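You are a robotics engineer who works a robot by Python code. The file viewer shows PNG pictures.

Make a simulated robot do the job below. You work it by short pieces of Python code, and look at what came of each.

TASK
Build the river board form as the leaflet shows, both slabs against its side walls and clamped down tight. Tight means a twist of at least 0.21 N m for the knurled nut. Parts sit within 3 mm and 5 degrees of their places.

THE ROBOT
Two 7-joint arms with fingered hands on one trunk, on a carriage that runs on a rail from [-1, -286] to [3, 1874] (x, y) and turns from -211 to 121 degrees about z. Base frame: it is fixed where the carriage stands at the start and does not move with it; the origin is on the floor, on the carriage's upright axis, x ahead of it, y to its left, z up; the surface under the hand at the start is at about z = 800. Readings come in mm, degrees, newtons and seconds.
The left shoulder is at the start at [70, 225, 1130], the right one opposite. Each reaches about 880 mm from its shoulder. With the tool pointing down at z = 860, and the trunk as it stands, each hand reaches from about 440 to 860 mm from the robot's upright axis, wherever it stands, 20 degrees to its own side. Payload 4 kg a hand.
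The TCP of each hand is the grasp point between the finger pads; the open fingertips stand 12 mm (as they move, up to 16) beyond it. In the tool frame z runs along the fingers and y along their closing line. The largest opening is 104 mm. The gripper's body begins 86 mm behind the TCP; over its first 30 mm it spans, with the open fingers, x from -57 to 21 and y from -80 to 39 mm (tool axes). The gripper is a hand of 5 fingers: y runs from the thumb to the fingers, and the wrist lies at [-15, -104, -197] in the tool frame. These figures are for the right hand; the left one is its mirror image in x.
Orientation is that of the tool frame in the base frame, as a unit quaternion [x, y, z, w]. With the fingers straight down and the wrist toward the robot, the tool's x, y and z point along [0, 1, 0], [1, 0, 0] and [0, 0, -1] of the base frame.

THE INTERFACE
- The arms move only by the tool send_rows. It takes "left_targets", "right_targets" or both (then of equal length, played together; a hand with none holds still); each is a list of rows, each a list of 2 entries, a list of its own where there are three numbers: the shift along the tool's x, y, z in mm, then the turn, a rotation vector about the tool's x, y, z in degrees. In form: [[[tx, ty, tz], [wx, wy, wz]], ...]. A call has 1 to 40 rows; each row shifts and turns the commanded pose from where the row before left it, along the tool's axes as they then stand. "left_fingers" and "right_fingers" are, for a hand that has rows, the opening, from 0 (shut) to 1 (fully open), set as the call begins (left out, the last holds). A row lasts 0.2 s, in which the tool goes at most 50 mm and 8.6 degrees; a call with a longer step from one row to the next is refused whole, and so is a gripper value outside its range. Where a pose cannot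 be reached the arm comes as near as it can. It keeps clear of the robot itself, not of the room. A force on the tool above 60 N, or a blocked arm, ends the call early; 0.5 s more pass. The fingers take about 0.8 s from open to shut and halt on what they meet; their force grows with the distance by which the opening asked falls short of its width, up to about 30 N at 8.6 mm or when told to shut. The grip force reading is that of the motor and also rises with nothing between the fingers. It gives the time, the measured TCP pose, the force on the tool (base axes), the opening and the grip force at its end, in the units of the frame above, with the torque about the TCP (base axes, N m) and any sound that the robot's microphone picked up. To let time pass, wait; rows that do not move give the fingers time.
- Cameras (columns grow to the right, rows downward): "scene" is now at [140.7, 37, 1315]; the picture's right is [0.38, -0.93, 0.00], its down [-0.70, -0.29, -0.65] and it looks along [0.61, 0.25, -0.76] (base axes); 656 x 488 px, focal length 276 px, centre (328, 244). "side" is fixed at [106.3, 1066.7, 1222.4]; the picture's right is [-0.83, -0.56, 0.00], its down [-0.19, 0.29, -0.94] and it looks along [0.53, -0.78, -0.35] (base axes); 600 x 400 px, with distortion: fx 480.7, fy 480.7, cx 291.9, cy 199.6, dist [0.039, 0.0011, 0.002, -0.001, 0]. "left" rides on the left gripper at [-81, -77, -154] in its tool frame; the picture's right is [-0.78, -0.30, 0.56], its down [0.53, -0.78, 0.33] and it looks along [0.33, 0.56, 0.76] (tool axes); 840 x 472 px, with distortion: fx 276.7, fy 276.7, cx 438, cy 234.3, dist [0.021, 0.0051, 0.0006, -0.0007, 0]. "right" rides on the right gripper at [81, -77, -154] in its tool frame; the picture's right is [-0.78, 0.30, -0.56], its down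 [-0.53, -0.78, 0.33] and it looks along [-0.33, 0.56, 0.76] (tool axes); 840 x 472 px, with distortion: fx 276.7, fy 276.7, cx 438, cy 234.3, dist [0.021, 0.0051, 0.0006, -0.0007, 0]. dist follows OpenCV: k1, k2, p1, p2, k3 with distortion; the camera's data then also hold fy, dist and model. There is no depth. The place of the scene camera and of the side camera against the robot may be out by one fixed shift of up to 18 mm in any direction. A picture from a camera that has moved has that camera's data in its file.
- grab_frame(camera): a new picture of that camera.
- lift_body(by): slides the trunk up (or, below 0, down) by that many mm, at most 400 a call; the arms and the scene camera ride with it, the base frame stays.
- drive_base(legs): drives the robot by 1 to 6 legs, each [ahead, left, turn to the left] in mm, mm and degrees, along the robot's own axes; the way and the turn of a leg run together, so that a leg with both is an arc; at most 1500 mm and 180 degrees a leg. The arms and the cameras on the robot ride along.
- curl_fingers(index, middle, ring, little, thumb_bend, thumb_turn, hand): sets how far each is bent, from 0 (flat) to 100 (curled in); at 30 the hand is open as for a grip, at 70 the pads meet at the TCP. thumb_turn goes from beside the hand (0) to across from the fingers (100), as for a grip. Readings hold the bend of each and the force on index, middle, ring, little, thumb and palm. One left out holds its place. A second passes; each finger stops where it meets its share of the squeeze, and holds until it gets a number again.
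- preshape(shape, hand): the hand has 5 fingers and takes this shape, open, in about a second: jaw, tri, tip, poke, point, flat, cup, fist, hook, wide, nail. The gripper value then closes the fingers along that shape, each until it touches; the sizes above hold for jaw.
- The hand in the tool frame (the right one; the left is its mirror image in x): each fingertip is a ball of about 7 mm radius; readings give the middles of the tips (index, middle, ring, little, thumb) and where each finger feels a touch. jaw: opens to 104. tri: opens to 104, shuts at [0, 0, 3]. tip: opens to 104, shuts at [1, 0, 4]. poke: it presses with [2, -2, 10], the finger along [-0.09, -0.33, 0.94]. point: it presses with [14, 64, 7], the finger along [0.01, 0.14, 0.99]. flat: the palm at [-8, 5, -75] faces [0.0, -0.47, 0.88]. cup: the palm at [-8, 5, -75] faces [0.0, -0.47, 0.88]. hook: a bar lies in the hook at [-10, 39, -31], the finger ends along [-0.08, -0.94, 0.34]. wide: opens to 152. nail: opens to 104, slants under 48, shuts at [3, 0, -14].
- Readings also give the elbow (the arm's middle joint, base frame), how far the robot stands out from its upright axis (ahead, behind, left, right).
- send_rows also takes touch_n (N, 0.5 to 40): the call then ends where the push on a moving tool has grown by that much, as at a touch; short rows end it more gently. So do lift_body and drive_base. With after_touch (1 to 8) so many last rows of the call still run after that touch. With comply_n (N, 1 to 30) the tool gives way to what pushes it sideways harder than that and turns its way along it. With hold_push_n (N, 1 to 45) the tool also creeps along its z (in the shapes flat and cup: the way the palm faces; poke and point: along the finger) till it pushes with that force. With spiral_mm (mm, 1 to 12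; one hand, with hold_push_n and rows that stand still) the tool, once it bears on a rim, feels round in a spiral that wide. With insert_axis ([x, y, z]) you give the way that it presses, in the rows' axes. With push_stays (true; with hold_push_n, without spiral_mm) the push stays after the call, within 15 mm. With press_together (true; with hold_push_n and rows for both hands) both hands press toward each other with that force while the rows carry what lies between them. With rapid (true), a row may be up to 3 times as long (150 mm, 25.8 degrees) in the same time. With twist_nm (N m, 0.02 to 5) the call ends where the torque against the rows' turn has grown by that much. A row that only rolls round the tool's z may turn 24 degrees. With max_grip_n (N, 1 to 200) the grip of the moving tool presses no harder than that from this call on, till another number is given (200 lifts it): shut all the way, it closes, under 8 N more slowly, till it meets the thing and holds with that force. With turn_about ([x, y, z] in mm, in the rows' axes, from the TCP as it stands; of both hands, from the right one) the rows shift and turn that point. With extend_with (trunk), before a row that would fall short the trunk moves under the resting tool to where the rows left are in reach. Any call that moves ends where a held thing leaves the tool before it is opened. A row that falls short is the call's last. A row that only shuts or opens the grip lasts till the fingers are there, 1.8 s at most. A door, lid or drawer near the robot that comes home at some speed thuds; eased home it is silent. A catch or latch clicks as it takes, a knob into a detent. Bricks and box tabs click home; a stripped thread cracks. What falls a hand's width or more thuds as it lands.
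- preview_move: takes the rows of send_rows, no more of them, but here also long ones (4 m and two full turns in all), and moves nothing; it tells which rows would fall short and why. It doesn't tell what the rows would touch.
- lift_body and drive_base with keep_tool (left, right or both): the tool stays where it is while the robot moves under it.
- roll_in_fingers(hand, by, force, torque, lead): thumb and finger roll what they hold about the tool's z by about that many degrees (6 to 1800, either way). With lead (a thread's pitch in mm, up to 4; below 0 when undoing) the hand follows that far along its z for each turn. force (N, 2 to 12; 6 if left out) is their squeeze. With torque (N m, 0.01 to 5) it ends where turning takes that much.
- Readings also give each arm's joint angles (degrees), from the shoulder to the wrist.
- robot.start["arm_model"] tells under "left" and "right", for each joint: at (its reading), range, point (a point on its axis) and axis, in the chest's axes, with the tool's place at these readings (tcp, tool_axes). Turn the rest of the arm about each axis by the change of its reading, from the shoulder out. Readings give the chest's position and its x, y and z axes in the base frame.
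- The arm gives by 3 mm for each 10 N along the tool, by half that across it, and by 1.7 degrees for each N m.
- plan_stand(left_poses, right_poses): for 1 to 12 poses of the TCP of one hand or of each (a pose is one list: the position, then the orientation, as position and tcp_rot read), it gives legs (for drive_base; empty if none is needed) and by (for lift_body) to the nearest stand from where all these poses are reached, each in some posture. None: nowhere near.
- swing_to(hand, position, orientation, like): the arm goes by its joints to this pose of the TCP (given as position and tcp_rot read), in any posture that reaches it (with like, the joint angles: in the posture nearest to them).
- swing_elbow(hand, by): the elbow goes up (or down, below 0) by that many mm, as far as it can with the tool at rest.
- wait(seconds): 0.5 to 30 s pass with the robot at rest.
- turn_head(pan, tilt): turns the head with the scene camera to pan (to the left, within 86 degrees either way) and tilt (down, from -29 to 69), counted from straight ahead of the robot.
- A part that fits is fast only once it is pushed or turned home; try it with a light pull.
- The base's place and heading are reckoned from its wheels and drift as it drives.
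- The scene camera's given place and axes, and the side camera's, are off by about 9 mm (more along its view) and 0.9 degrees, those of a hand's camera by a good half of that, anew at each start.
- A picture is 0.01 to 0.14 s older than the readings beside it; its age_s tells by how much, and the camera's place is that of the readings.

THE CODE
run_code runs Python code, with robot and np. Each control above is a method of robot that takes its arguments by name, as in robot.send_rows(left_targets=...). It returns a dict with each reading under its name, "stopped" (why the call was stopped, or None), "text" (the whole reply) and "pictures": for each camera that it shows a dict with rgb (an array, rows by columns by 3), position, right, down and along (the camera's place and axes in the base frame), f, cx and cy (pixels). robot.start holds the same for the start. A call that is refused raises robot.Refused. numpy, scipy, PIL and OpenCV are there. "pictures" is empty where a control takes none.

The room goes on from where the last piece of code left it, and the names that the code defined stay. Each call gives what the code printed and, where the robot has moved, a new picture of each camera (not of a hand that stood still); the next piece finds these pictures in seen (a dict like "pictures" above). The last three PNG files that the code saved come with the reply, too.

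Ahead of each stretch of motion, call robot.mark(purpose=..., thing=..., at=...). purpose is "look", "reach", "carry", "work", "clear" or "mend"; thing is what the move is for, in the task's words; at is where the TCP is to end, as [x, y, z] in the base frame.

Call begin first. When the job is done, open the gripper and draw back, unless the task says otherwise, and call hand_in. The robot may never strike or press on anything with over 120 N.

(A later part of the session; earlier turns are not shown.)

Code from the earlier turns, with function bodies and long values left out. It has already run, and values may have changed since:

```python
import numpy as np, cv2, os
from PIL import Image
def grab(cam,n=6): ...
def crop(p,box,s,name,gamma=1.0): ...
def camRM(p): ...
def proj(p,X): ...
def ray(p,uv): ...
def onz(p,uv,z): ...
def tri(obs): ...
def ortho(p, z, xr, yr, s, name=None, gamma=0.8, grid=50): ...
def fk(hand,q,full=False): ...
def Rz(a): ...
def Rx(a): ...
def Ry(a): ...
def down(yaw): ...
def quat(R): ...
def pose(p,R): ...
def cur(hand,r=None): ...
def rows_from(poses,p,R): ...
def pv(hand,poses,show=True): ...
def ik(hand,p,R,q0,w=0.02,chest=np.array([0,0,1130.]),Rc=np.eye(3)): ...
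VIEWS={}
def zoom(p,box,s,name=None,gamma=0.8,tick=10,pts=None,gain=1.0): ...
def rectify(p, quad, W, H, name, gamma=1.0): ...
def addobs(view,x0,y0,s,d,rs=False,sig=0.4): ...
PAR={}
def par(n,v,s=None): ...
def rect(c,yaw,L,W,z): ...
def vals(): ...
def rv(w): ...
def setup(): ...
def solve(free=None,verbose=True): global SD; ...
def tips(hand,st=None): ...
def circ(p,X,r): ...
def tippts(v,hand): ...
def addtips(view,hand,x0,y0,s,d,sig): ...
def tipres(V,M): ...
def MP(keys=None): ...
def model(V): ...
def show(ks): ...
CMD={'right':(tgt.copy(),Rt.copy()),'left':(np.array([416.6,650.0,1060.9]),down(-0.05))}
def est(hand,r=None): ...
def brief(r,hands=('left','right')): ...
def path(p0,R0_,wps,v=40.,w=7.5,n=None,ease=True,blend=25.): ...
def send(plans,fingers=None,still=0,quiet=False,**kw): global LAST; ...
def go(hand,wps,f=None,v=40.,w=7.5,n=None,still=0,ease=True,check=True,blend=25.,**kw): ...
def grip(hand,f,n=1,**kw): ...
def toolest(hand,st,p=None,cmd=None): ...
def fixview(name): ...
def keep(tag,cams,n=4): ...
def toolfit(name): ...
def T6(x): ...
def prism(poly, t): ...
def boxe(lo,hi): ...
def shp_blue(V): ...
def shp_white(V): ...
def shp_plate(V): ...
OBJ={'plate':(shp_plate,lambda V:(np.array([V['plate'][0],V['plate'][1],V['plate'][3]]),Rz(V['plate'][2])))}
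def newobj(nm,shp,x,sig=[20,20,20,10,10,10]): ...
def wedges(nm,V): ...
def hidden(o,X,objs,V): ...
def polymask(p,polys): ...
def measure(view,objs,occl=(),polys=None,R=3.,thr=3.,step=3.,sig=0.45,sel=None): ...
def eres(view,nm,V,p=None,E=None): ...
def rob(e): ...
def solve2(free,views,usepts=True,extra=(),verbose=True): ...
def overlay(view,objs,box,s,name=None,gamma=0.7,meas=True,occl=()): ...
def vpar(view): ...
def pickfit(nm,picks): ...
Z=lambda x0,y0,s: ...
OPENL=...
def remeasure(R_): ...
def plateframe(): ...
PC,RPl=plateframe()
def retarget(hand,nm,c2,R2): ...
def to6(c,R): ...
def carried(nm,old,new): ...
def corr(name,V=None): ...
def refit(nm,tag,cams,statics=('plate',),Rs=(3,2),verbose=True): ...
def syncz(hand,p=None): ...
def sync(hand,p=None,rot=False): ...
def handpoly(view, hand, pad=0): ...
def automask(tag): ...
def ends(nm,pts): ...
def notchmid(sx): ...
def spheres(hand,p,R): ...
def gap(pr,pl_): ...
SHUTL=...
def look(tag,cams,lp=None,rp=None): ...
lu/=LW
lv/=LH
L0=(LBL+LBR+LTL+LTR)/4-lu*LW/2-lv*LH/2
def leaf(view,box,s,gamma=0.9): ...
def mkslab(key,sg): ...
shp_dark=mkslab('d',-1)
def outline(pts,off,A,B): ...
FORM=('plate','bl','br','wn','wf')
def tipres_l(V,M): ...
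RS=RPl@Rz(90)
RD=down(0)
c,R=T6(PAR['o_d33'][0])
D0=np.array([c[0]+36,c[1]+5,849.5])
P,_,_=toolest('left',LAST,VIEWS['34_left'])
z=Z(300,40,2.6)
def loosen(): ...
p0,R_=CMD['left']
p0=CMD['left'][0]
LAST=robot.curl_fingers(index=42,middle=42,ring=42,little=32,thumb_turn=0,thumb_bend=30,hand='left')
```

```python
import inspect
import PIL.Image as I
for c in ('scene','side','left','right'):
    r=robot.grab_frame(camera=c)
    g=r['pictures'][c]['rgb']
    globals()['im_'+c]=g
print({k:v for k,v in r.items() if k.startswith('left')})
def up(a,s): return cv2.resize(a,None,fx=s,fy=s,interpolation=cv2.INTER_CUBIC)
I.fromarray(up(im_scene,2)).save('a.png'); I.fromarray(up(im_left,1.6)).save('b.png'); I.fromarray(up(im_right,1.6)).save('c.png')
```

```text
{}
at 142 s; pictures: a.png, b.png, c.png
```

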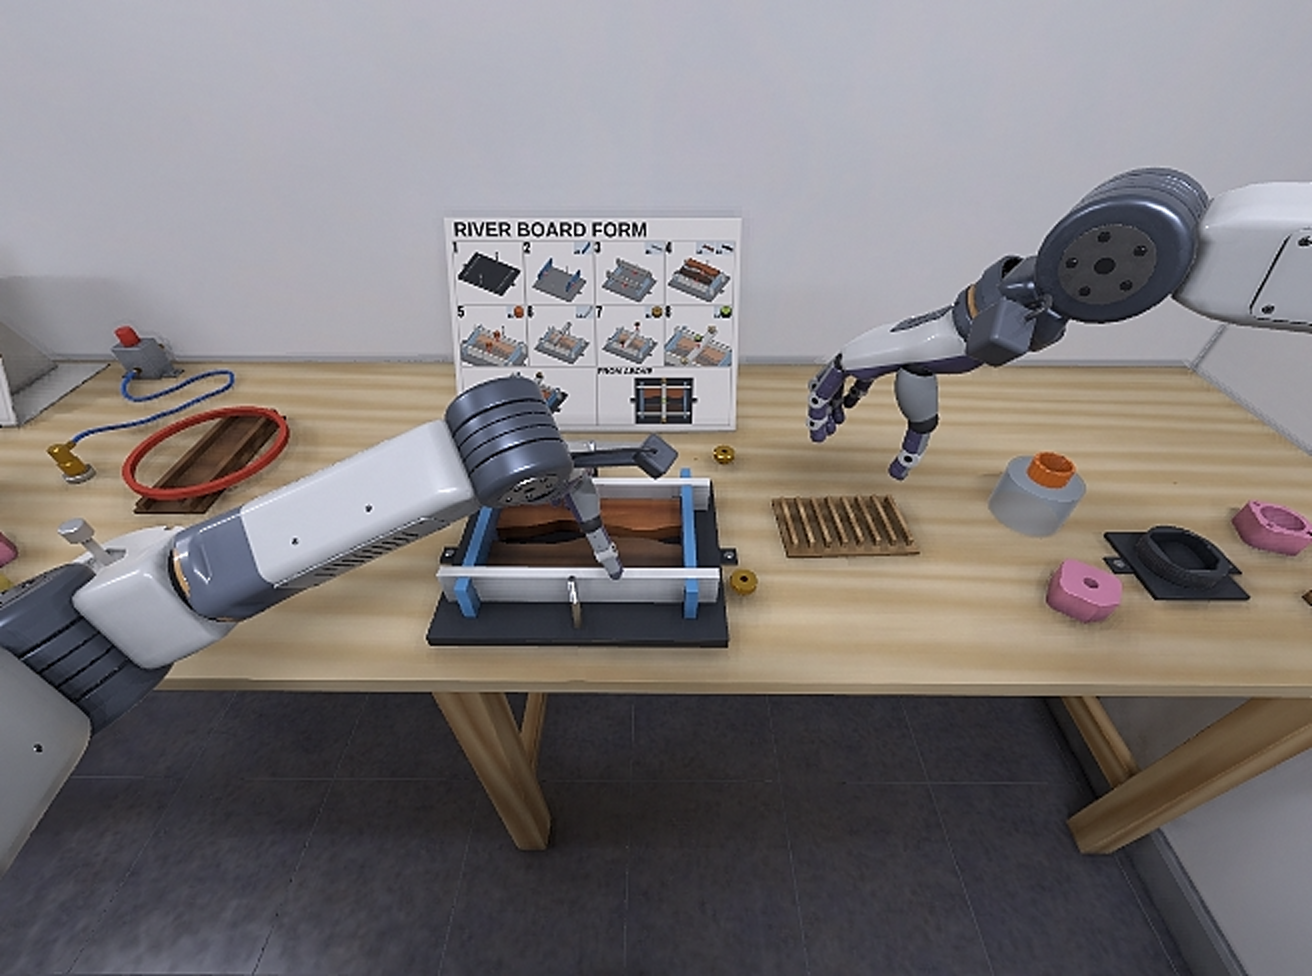

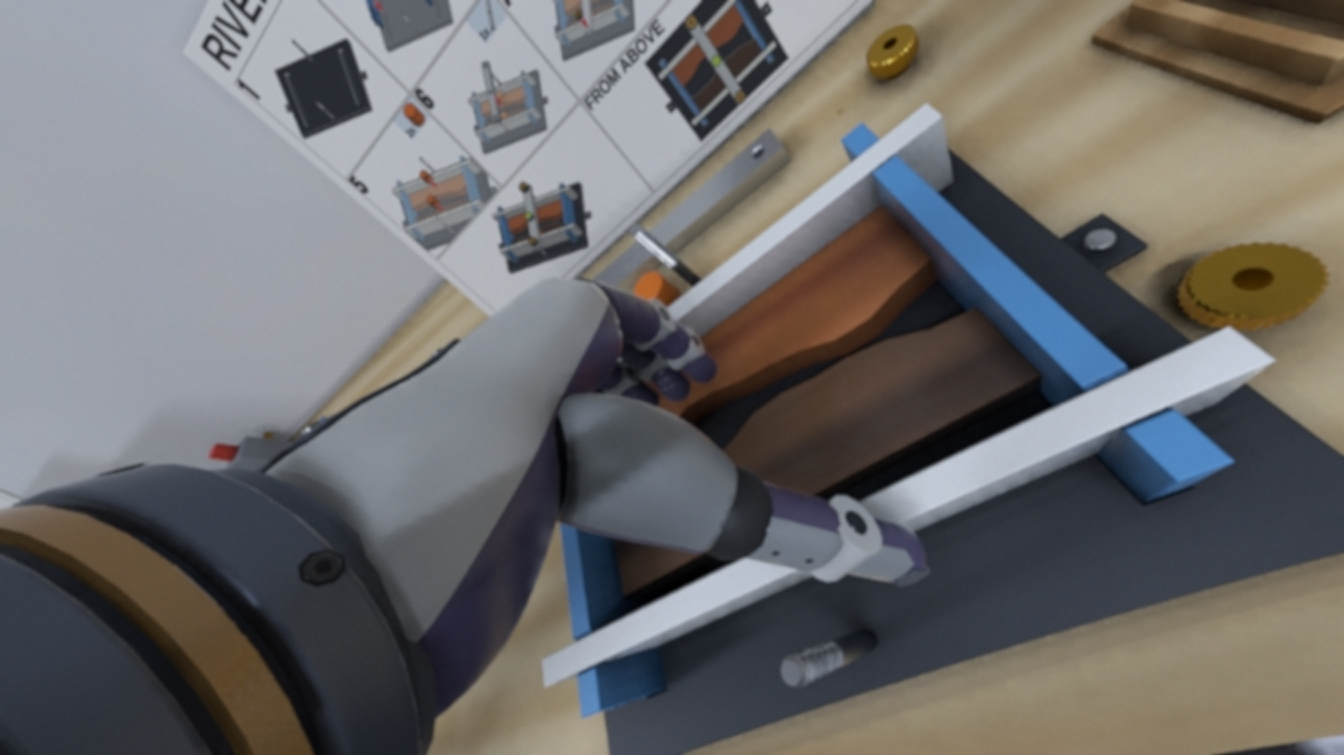

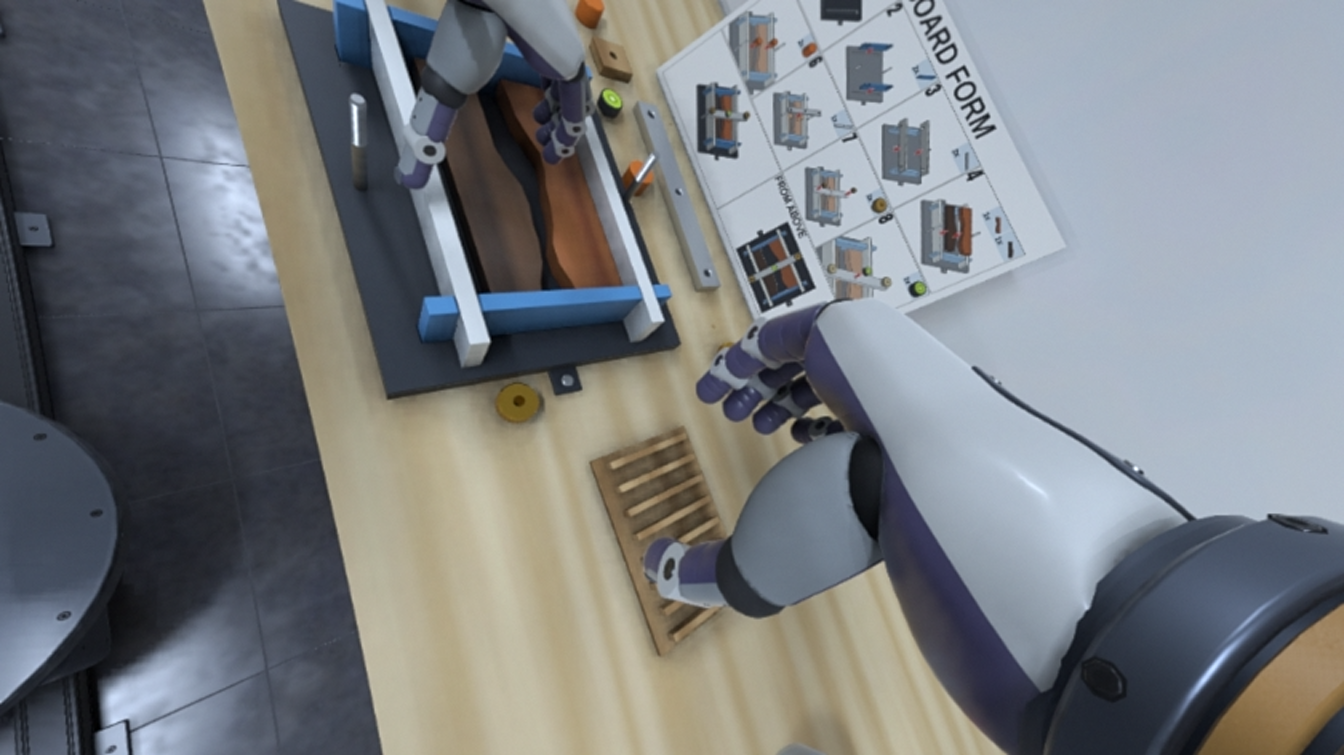

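```python
robot.mark(purpose='mend',thing='dark slab',at=[553,339,830])
LAST=robot.curl_fingers(hand='left',thumb_turn=0,thumb_bend=30)
for k in ('stopped','time_s','left_position','left_bend','left_finger forces','left_fingertips'): print(k,LAST[k])
print(tips('left'))
```

```text
stopped None
time_s 143.5
left_position [559.1, 338.9, 876.0]
left_bend [42.0, 42.0, 42.0, 32.0, 34.0, 20.0]
left_finger forces [0.0, 0.1, 0.1, 0.1, 0.0, 0.0]
left_fingertips [[-5.5, 44.7, 4.8], [10.8, 42.7, 3.7], [26.9, 43.4, -0.5], [41.7, 55.5, -17.7], [-101.5, -40.0, -56.0]]
[[603.81 333.4  871.33]
 [601.81 349.7  872.42]
 [602.5  365.8  876.62]
 [614.55 380.6  893.86]
 [518.94 237.4  931.89]]
at 143 s; pictures: scene, left, side
```

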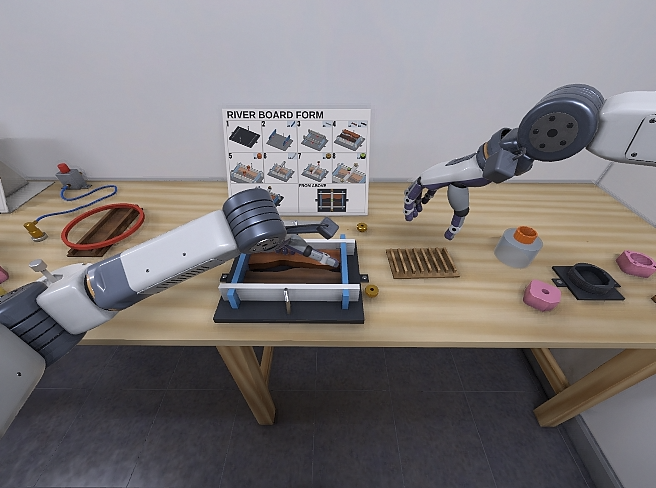

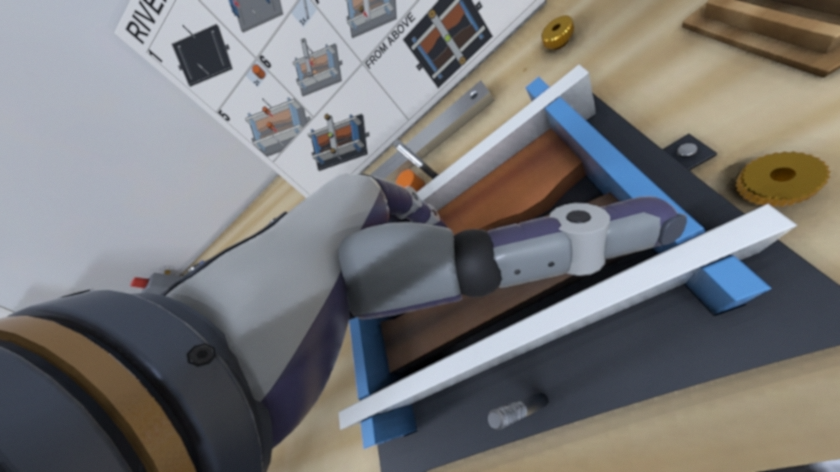

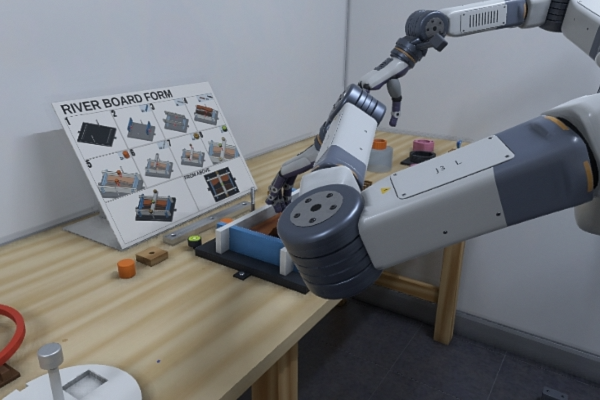

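```python
print([k for k in VIEWS][-14:])
ks=[k for k in VIEWS][-8:]
ims=[]
for k in ks:
    if VIEWS[k]['cam'] in('right','scene'):
        a=ortho(corr(k),834.4,(510,660),(215,450),3,None,0.6,25); cv2.putText(a,k,(300,440),0,0.6,(255,255,0),1); ims.append(a)
Image.fromarray(np.vstack([np.hstack(ims[-4:-2]),np.hstack(ims[-2:])]) if len(ims)>=4 else np.hstack(ims)).save('a.png')
```

```text
['32_scene', '32_side', '33_left', '33_right', '33_scene', '33_side', '34_left', '34_right', '34_scene', '34_side', '35_left', '35_right', '35_scene', '35_side']
at 143 s; pictures: a.png
```

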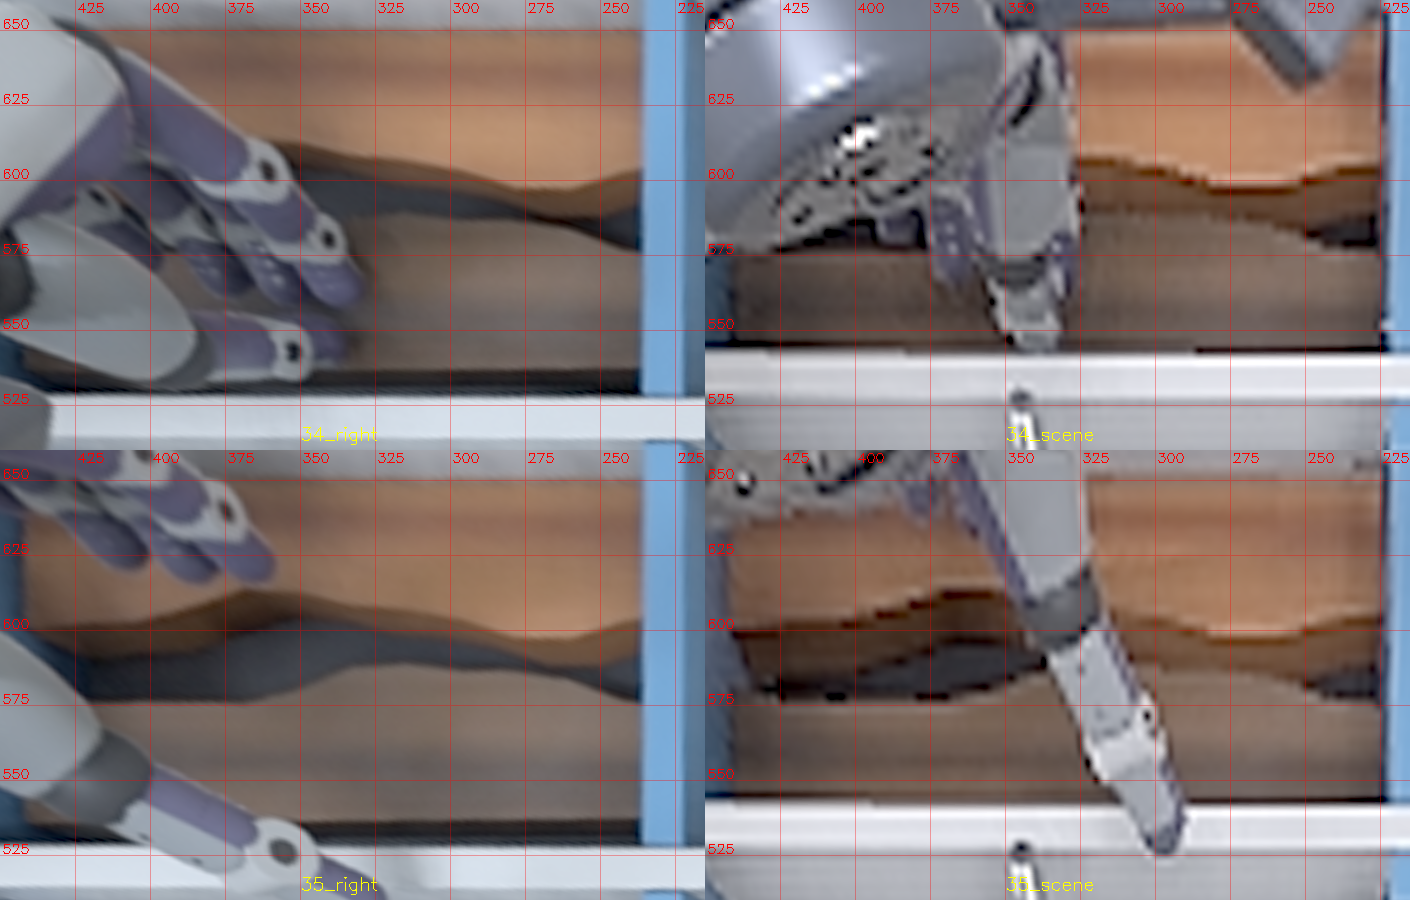

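```python
robot.mark(purpose='work',thing='dark slab',at=[531,339,831])
go('left',[((553.0,339.0,850),RD),((552.5,339.0,842),RD)],v=20,blend=8)
r=go('left',[((552.5,339.0,831),RD)],v=5,ease=False,touch_n=3)
print(tips('left'),r['left_finger forces'])
if r['stopped'] is None:
    r=go('left',[((529.0,339.0,831),RD)],v=4,ease=False,touch_n=6)
    print(tips('left'),r['left_finger forces'])
look('36',('right','scene','left'))
a=ortho(corr('36_right'),834.4,(500,670),(215,450),4,'a.png',0.6,25)
```

```text
t 144.6 stopped: None | chest [-0.0, 253.3, 1127.6]
left pos [551.7 339.  842.1] fk [551.06 340.39 842.99] cmd [552.5 339.  842. ] rot err [ 0.   -0.16  0.  ] 
   F [0.3, -0.1, -1.2] T [-0.03, 0.01, -0.02] w 136.0 grip 0.1 ff [0.0, 0.0, 0.0, 0.0, 0.0, 0.0] q [57.1, 32.2, -66.3, 111.4, 30.9, -89.5, 66.2]
   left joints allow a turn about the tool's z of : [220.0, -110.0]
t 145.6 stopped: None | chest [-0.0, 253.3, 1127.6]
left pos [552.6 340.4 831.2] fk [550.18 339.75 830.34] cmd [552.5 339.  831. ] rot err [ 0.08 -0.08  0.  ] 
   F [0.5, 1.2, 0.2] T [-0.01, 0.01, -0.02] w 136.0 grip 0.1 ff [0.1, 0.1, 0.1, 0.1, 0.0, 0.0] q [55.9, 32.2, -66.9, 110.8, 29.8, -88.2, 66.4]
   left joints allow a turn about the tool's z of : [220.0, -110.0]
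[[597.31 334.91 826.46]
 [595.31 351.21 827.58]
 [596.   367.3  831.8 ]
 [606.68 384.38 848.64]
 [523.69 232.29 911.31]] [0.1, 0.1, 0.1, 0.1, 0.0, 0.0]
t 147.4 stopped: None | chest [1.3, 252.2, 1127.4]
left pos [528.5 341.3 830.5] fk [529.12 339.81 829.48] cmd [529. 339. 831.] rot err [ 0.08 -0.08  0.  ] 
   F [1.5, 1.4, -0.9] T [0.03, -0.01, 0.05] w 136.6 grip 1.4 ff [2.4, 0.0, 0.0, 0.1, 0.0, 0.1] q [55.2, 33.6, -68.0, 115.3, 29.0, -90.3, 69.1]
   left_touch : [[-7.3, 40.2, 2.7], None, None, None, None]
   left joints allow a turn about the tool's z of : [230.0, -100.0]
[[574.71 335.61 826.86]
 [571.21 352.11 826.88]
 [571.9  368.2  831.1 ]
 [581.97 385.47 848.74]
 [499.59 233.19 910.61]] [2.4, 0.0, 0.0, 0.1, 0.0, 0.1]
at 147 s; pictures: scene, left, side, a.png
```

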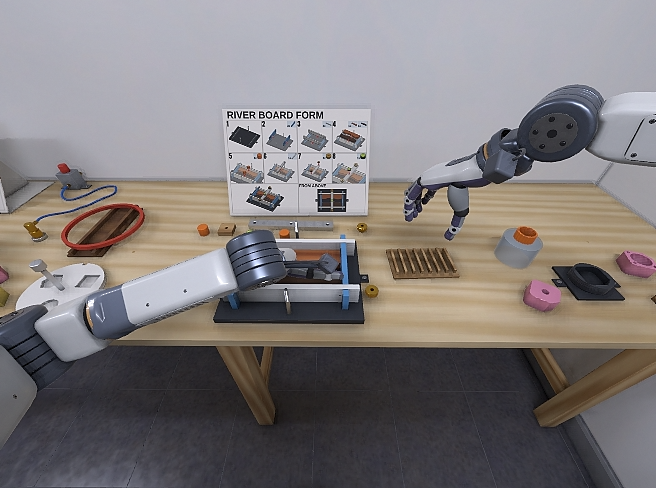

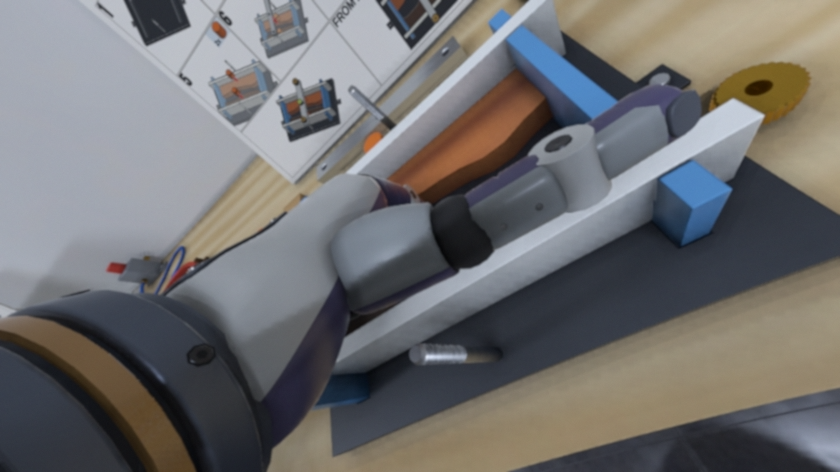

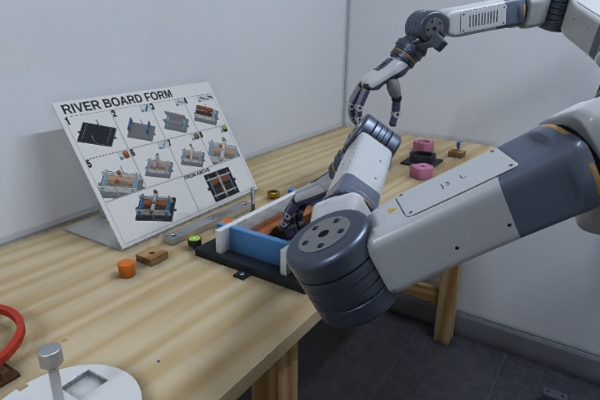

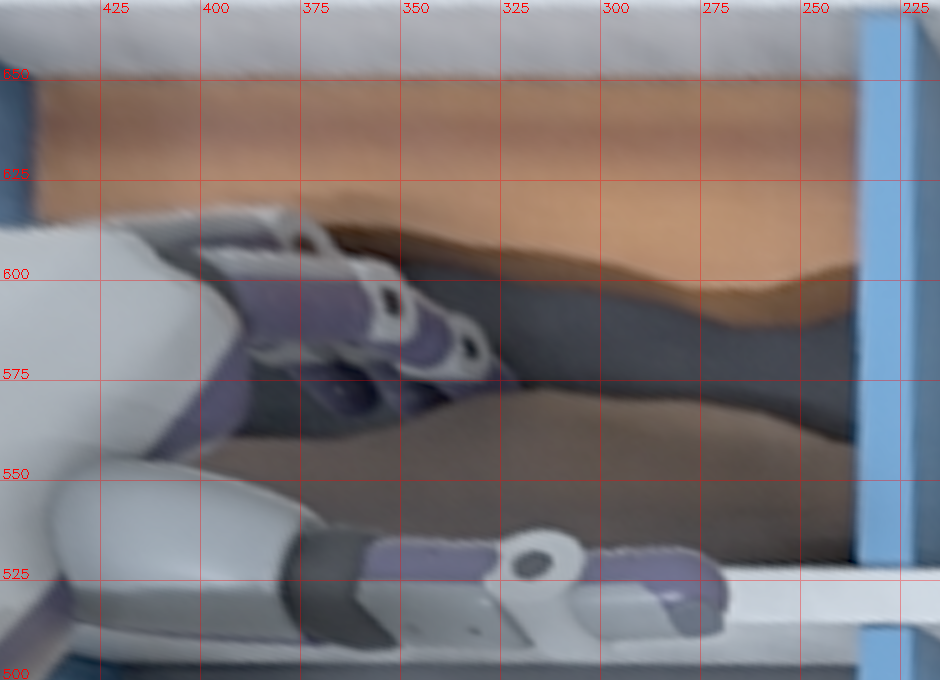

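```python
r=go('left',[((523.0,339.0,831),RD)],v=2,ease=False,touch_n=4)
print(tips('left'),r['left_finger forces'])
look('37',('right','scene'))
a=ortho(corr('37_right'),834.4,(500,670),(215,450),4,'a.png',0.6,25)
```

```text
t 148.5 stopped: stopped in row 3 (left hand): the force on the tool changed by as much as was asked; the commanded pose now lies on the row's line, as far along as the tool got | chest [1.8, 252.1, 1127.4]
left pos [529.1 341.3 830.7] fk [530.37 340.23 830.97] cmd [523. 339. 831.] rot err [ 0.08 -0.08  0.24] 
   F [5.5, 1.3, 0.3] T [-0.01, 0.0, 0.06] w 136.5 grip 2.8 ff [5.5, 0.0, 0.0, 0.0, 0.0, 0.1] q [55.2, 33.6, -67.8, 115.4, 28.8, -90.5, 69.2]
   left_touch : [[-6.6, 40.1, 3.8], None, None, None, None]
   left joints allow a turn about the tool's z of : [230.0, -100.0]
   stopped in row 3 (left hand) : the force on the tool changed by as much as was asked; the commanded pose now lies on the row's line, as far along as the tool got
[[573.72 336.89 827.16]
 [573.26 352.09 827.08]
 [572.38 368.38 831.3 ]
 [582.39 385.7  848.94]
 [500.65 233.07 910.81]] [5.5, 0.0, 0.0, 0.0, 0.0, 0.1]
at 149 s; pictures: scene, side, a.png
```

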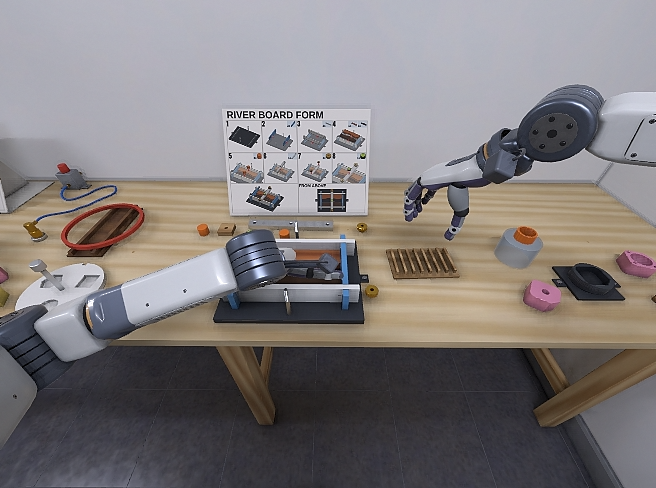

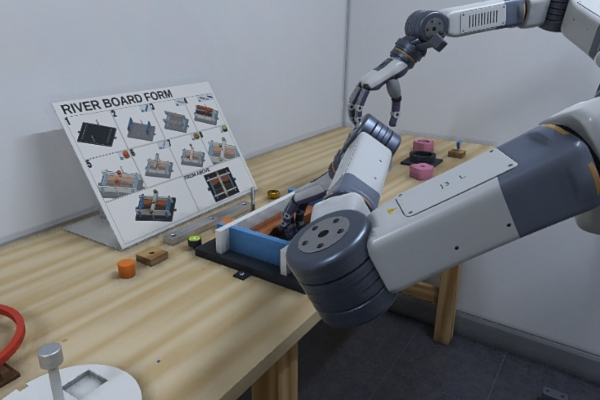

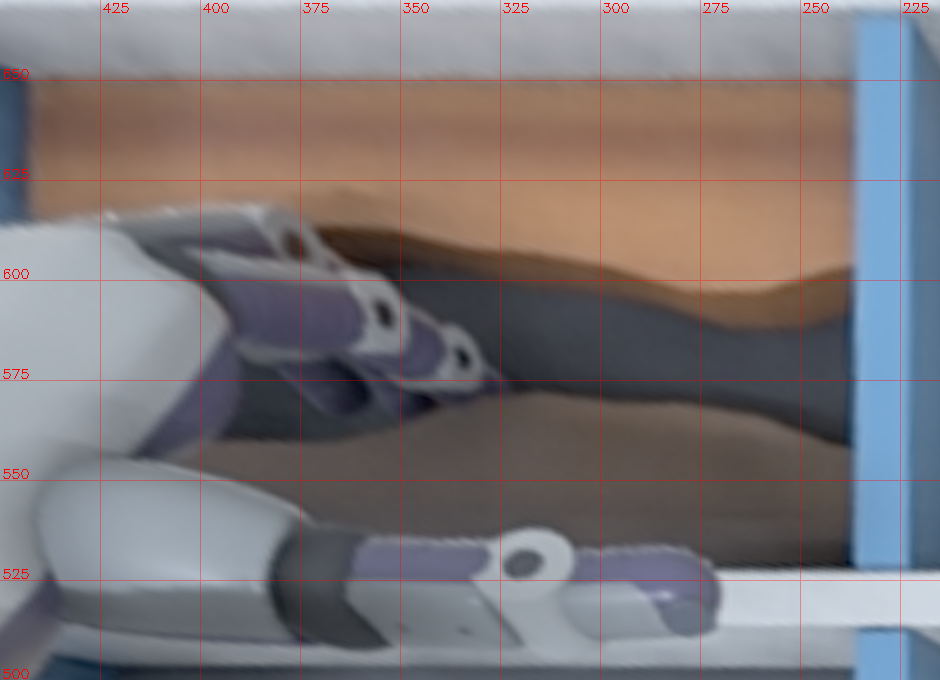

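```python
print(sync('left'))
CMD['left']=(np.array([528.0,339.5,831.]),RD)
a=leaf('19_right',(5,110,115,210),10); Image.fromarray(a).save('a.png')
a=leaf('19_right',(5,110,420,310),3.5); Image.fromarray(a).save('b.png')
a=leaf('29_left',(5,110,420,310),3.5); Image.fromarray(a).save('c.png')
```

```text
[529.4  340.89 831.05]
at 149 s; pictures: a.png, b.png, c.png
```

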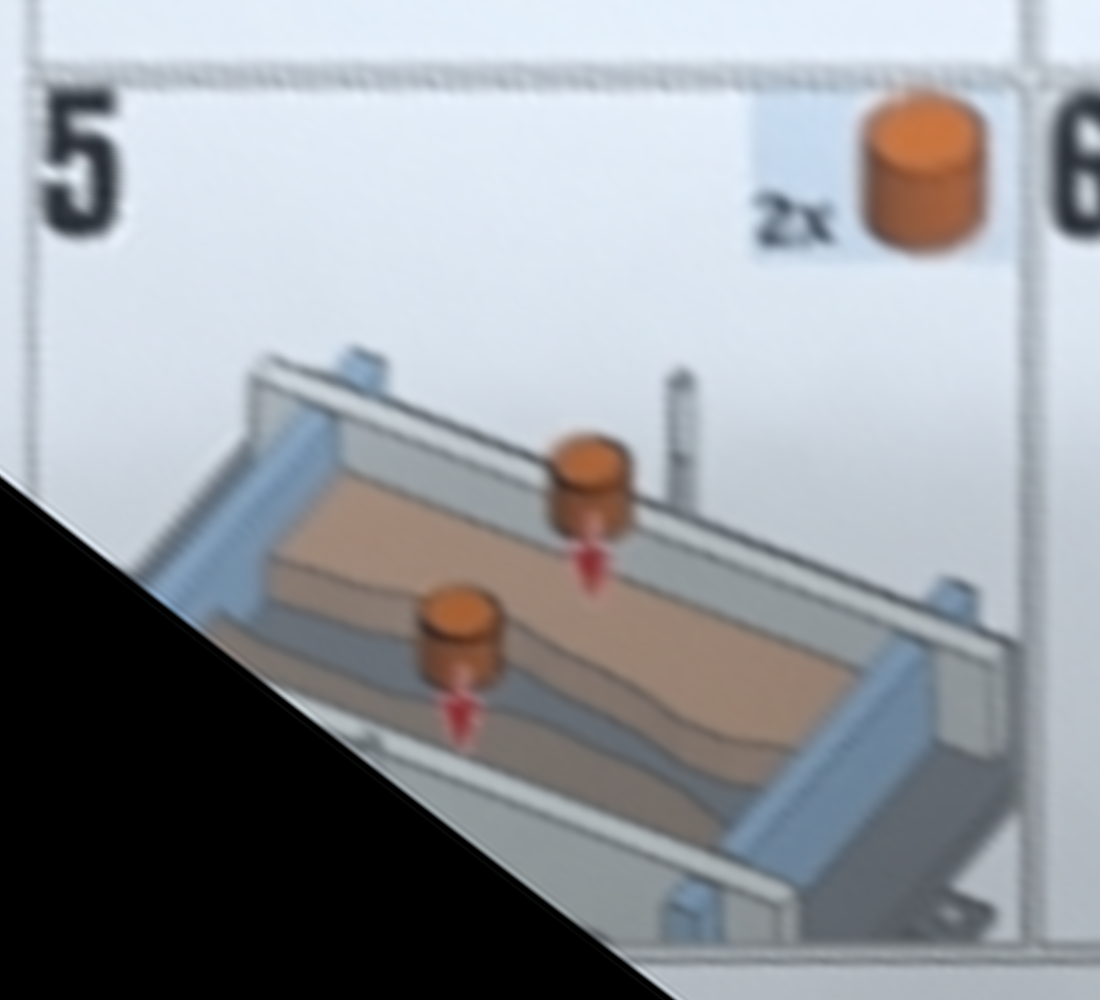

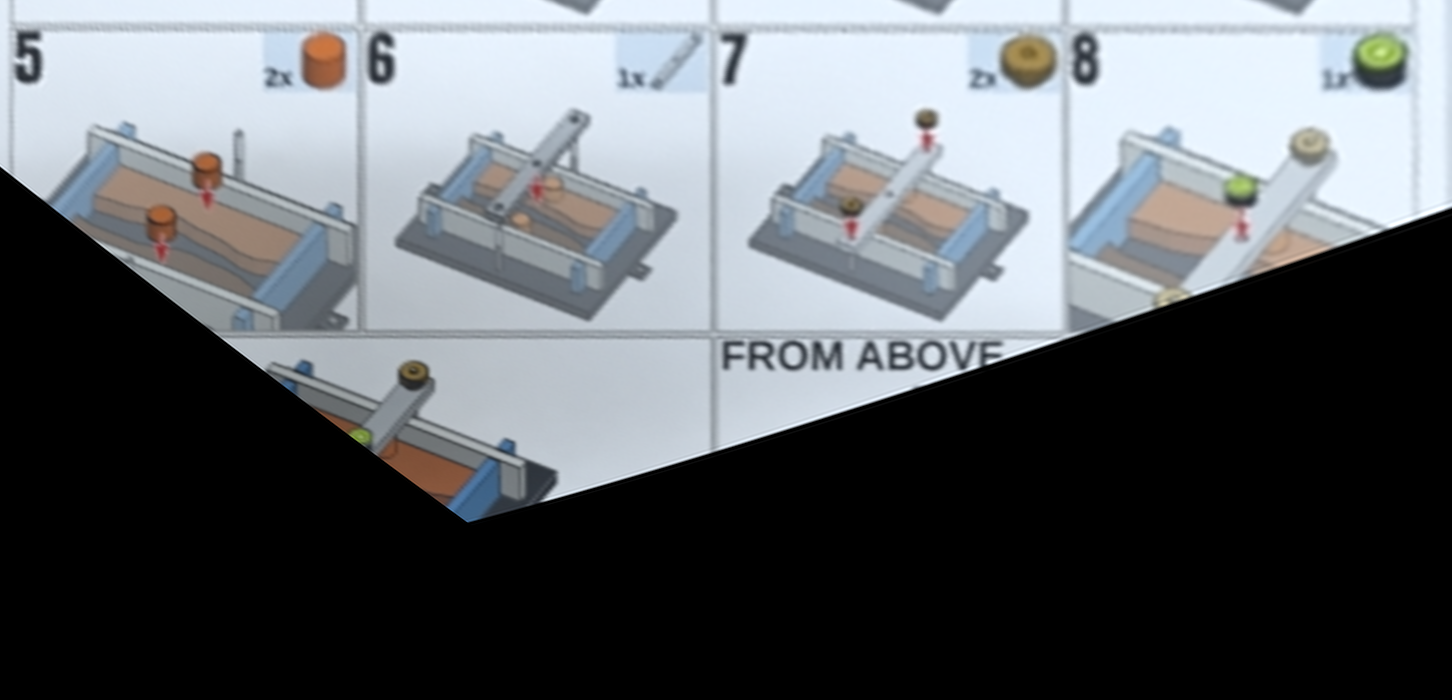

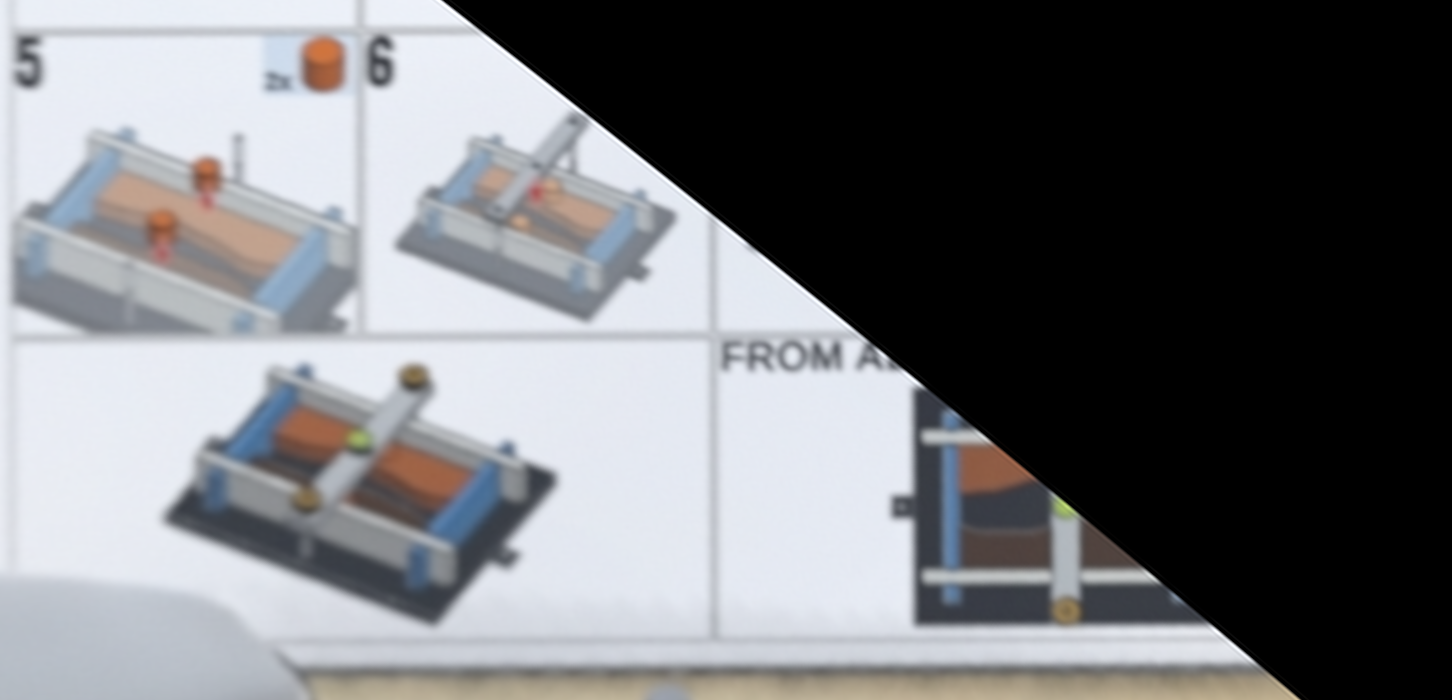

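```python
box=(5,110,115,210); s=10
ref=leaf('19_right',box,s)
out=[]
for k,v in VIEWS.items():
    if v['cam'] not in('left','right'): continue
    try: p=corr(k)
    except Exception as e: continue
    X=np.array([L0+60*lu+170*lv,L0+61*lu+170*lv,L0+60*lu+171*lv]); uv=proj(p,X)
    if 10<uv[0,0]<830 and 10<uv[0,1]<462:
        out.append((round(float(np.sqrt(abs(np.cross(uv[1]-uv[0],uv[2]-uv[0])))),2),k))
print(sorted(out)[::-1][:12])
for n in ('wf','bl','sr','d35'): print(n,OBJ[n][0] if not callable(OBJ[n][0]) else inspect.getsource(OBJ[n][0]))
print([ (k,PAR[k][0]) for k in PAR if not k.startswith('v_')])
```

```text
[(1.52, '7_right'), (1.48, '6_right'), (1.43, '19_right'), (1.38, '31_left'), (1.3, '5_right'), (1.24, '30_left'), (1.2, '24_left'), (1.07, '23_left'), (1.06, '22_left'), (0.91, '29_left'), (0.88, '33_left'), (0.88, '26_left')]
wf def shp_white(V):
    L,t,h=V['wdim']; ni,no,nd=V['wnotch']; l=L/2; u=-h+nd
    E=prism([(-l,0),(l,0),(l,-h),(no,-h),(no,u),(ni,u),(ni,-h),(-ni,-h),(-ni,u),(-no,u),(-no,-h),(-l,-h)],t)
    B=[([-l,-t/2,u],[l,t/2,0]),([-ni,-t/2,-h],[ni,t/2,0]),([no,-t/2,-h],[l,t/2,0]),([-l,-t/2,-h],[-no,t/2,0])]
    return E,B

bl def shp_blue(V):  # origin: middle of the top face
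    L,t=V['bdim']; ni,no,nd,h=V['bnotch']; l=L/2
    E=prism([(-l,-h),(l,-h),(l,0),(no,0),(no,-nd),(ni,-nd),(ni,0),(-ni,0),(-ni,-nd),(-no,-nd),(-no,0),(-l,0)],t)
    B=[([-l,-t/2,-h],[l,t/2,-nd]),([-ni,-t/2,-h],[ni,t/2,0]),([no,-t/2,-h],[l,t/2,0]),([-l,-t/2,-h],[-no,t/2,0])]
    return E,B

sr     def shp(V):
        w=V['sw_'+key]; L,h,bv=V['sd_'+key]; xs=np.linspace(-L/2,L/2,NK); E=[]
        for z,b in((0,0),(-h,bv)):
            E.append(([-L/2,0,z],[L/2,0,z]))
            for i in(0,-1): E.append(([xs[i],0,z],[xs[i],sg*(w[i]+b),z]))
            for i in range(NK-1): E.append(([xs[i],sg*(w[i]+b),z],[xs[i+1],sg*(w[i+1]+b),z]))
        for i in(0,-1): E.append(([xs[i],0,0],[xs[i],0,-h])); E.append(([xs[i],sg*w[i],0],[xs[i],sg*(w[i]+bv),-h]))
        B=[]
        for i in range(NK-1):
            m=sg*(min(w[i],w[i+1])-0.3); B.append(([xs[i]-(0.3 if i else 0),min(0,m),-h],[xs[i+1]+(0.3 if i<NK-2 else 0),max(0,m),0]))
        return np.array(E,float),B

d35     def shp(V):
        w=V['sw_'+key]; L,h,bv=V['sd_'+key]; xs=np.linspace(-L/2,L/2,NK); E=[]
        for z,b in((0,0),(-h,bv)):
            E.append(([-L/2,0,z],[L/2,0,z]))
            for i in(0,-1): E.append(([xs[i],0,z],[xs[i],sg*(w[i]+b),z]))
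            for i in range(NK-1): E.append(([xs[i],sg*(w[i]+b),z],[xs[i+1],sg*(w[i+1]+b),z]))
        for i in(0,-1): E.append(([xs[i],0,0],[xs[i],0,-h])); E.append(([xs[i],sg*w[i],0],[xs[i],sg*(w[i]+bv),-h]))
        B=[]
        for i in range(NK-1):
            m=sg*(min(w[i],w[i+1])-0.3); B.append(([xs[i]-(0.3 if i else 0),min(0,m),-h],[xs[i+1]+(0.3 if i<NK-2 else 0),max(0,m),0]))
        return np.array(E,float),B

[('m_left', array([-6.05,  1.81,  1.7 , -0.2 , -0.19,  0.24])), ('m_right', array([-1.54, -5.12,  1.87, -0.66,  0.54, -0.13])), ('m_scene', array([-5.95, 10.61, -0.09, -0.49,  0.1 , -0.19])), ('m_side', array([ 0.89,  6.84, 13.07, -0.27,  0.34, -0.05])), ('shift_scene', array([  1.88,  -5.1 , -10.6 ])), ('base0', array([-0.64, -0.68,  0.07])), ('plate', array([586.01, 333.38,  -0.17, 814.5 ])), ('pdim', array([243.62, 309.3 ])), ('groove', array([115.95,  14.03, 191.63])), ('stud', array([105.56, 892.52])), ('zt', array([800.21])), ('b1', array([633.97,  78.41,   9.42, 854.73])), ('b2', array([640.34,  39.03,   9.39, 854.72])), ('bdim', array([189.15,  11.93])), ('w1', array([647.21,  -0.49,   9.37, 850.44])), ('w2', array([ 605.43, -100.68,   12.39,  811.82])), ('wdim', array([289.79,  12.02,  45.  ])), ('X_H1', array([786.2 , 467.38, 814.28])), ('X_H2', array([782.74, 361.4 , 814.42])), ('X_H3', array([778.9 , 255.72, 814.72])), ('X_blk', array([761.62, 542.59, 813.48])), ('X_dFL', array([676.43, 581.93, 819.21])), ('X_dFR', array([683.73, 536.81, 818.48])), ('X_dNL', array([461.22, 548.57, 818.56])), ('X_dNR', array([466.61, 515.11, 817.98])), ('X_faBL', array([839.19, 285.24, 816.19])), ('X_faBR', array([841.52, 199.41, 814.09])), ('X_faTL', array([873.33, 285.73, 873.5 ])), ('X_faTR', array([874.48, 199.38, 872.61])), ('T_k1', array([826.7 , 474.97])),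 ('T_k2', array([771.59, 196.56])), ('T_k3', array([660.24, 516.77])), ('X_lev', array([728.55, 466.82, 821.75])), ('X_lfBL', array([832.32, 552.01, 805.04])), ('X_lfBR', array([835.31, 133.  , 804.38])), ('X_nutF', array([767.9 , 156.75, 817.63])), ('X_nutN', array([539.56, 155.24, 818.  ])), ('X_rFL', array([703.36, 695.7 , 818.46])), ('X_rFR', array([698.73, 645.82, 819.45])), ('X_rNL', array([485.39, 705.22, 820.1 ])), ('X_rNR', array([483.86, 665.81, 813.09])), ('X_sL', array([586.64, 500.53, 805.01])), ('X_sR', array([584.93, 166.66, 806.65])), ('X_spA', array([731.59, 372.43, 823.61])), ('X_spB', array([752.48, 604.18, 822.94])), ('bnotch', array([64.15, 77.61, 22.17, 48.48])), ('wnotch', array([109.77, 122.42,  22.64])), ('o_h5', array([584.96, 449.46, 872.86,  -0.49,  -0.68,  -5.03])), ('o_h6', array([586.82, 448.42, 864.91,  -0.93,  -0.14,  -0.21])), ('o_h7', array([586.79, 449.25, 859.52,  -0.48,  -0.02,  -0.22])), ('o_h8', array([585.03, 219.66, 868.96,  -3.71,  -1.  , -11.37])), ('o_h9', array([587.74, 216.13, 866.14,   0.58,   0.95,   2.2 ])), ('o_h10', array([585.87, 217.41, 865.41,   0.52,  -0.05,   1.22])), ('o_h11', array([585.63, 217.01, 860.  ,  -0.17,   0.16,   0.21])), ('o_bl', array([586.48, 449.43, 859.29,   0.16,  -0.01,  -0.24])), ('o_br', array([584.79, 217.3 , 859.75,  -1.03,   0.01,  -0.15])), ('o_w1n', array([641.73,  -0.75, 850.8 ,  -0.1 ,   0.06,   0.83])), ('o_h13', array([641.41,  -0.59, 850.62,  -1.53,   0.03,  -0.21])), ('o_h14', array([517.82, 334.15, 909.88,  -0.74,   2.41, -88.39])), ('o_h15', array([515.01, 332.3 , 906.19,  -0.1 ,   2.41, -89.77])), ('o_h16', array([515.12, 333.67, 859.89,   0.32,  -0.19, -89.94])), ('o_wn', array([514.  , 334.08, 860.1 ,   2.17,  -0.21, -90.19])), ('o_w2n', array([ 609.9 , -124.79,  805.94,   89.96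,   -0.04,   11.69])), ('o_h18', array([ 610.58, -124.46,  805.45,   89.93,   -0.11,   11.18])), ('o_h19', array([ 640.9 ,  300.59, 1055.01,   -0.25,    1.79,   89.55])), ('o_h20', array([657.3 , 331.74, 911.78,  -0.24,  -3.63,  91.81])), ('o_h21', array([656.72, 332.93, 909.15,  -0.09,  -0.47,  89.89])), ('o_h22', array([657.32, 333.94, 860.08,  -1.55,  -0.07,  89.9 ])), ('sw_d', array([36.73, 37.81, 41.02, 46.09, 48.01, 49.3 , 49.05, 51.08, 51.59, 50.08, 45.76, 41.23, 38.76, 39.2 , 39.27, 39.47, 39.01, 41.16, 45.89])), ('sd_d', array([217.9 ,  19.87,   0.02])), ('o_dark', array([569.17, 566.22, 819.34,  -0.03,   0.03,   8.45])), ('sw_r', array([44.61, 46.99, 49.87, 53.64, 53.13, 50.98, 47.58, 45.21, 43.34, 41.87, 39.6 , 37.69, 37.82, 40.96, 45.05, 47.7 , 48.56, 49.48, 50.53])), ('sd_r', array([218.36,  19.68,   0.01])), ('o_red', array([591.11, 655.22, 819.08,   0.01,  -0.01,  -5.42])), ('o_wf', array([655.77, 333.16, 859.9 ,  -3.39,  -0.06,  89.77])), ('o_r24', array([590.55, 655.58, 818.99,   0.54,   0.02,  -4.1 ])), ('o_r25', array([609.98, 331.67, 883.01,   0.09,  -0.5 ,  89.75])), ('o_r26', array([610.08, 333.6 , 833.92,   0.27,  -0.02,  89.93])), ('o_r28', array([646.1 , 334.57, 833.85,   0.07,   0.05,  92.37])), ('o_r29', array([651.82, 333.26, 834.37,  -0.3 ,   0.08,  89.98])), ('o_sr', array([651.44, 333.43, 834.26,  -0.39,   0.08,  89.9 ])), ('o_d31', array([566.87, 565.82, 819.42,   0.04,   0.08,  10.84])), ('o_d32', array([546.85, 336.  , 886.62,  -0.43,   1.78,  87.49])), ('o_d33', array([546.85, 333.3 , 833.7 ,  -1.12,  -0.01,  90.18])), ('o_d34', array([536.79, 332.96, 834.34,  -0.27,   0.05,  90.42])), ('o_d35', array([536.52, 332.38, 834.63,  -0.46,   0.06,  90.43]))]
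at 149 s; pictures: none, as the robot has not moved
```

```python
ims=[leaf(k,box,7) for k in ('7_right','6_right','31_left','30_left')]
Image.fromarray(np.vstack([np.hstack(ims[:2]),np.hstack(ims[2:])])).save('a.png')
```

```text
at 149 s; pictures: a.png
```

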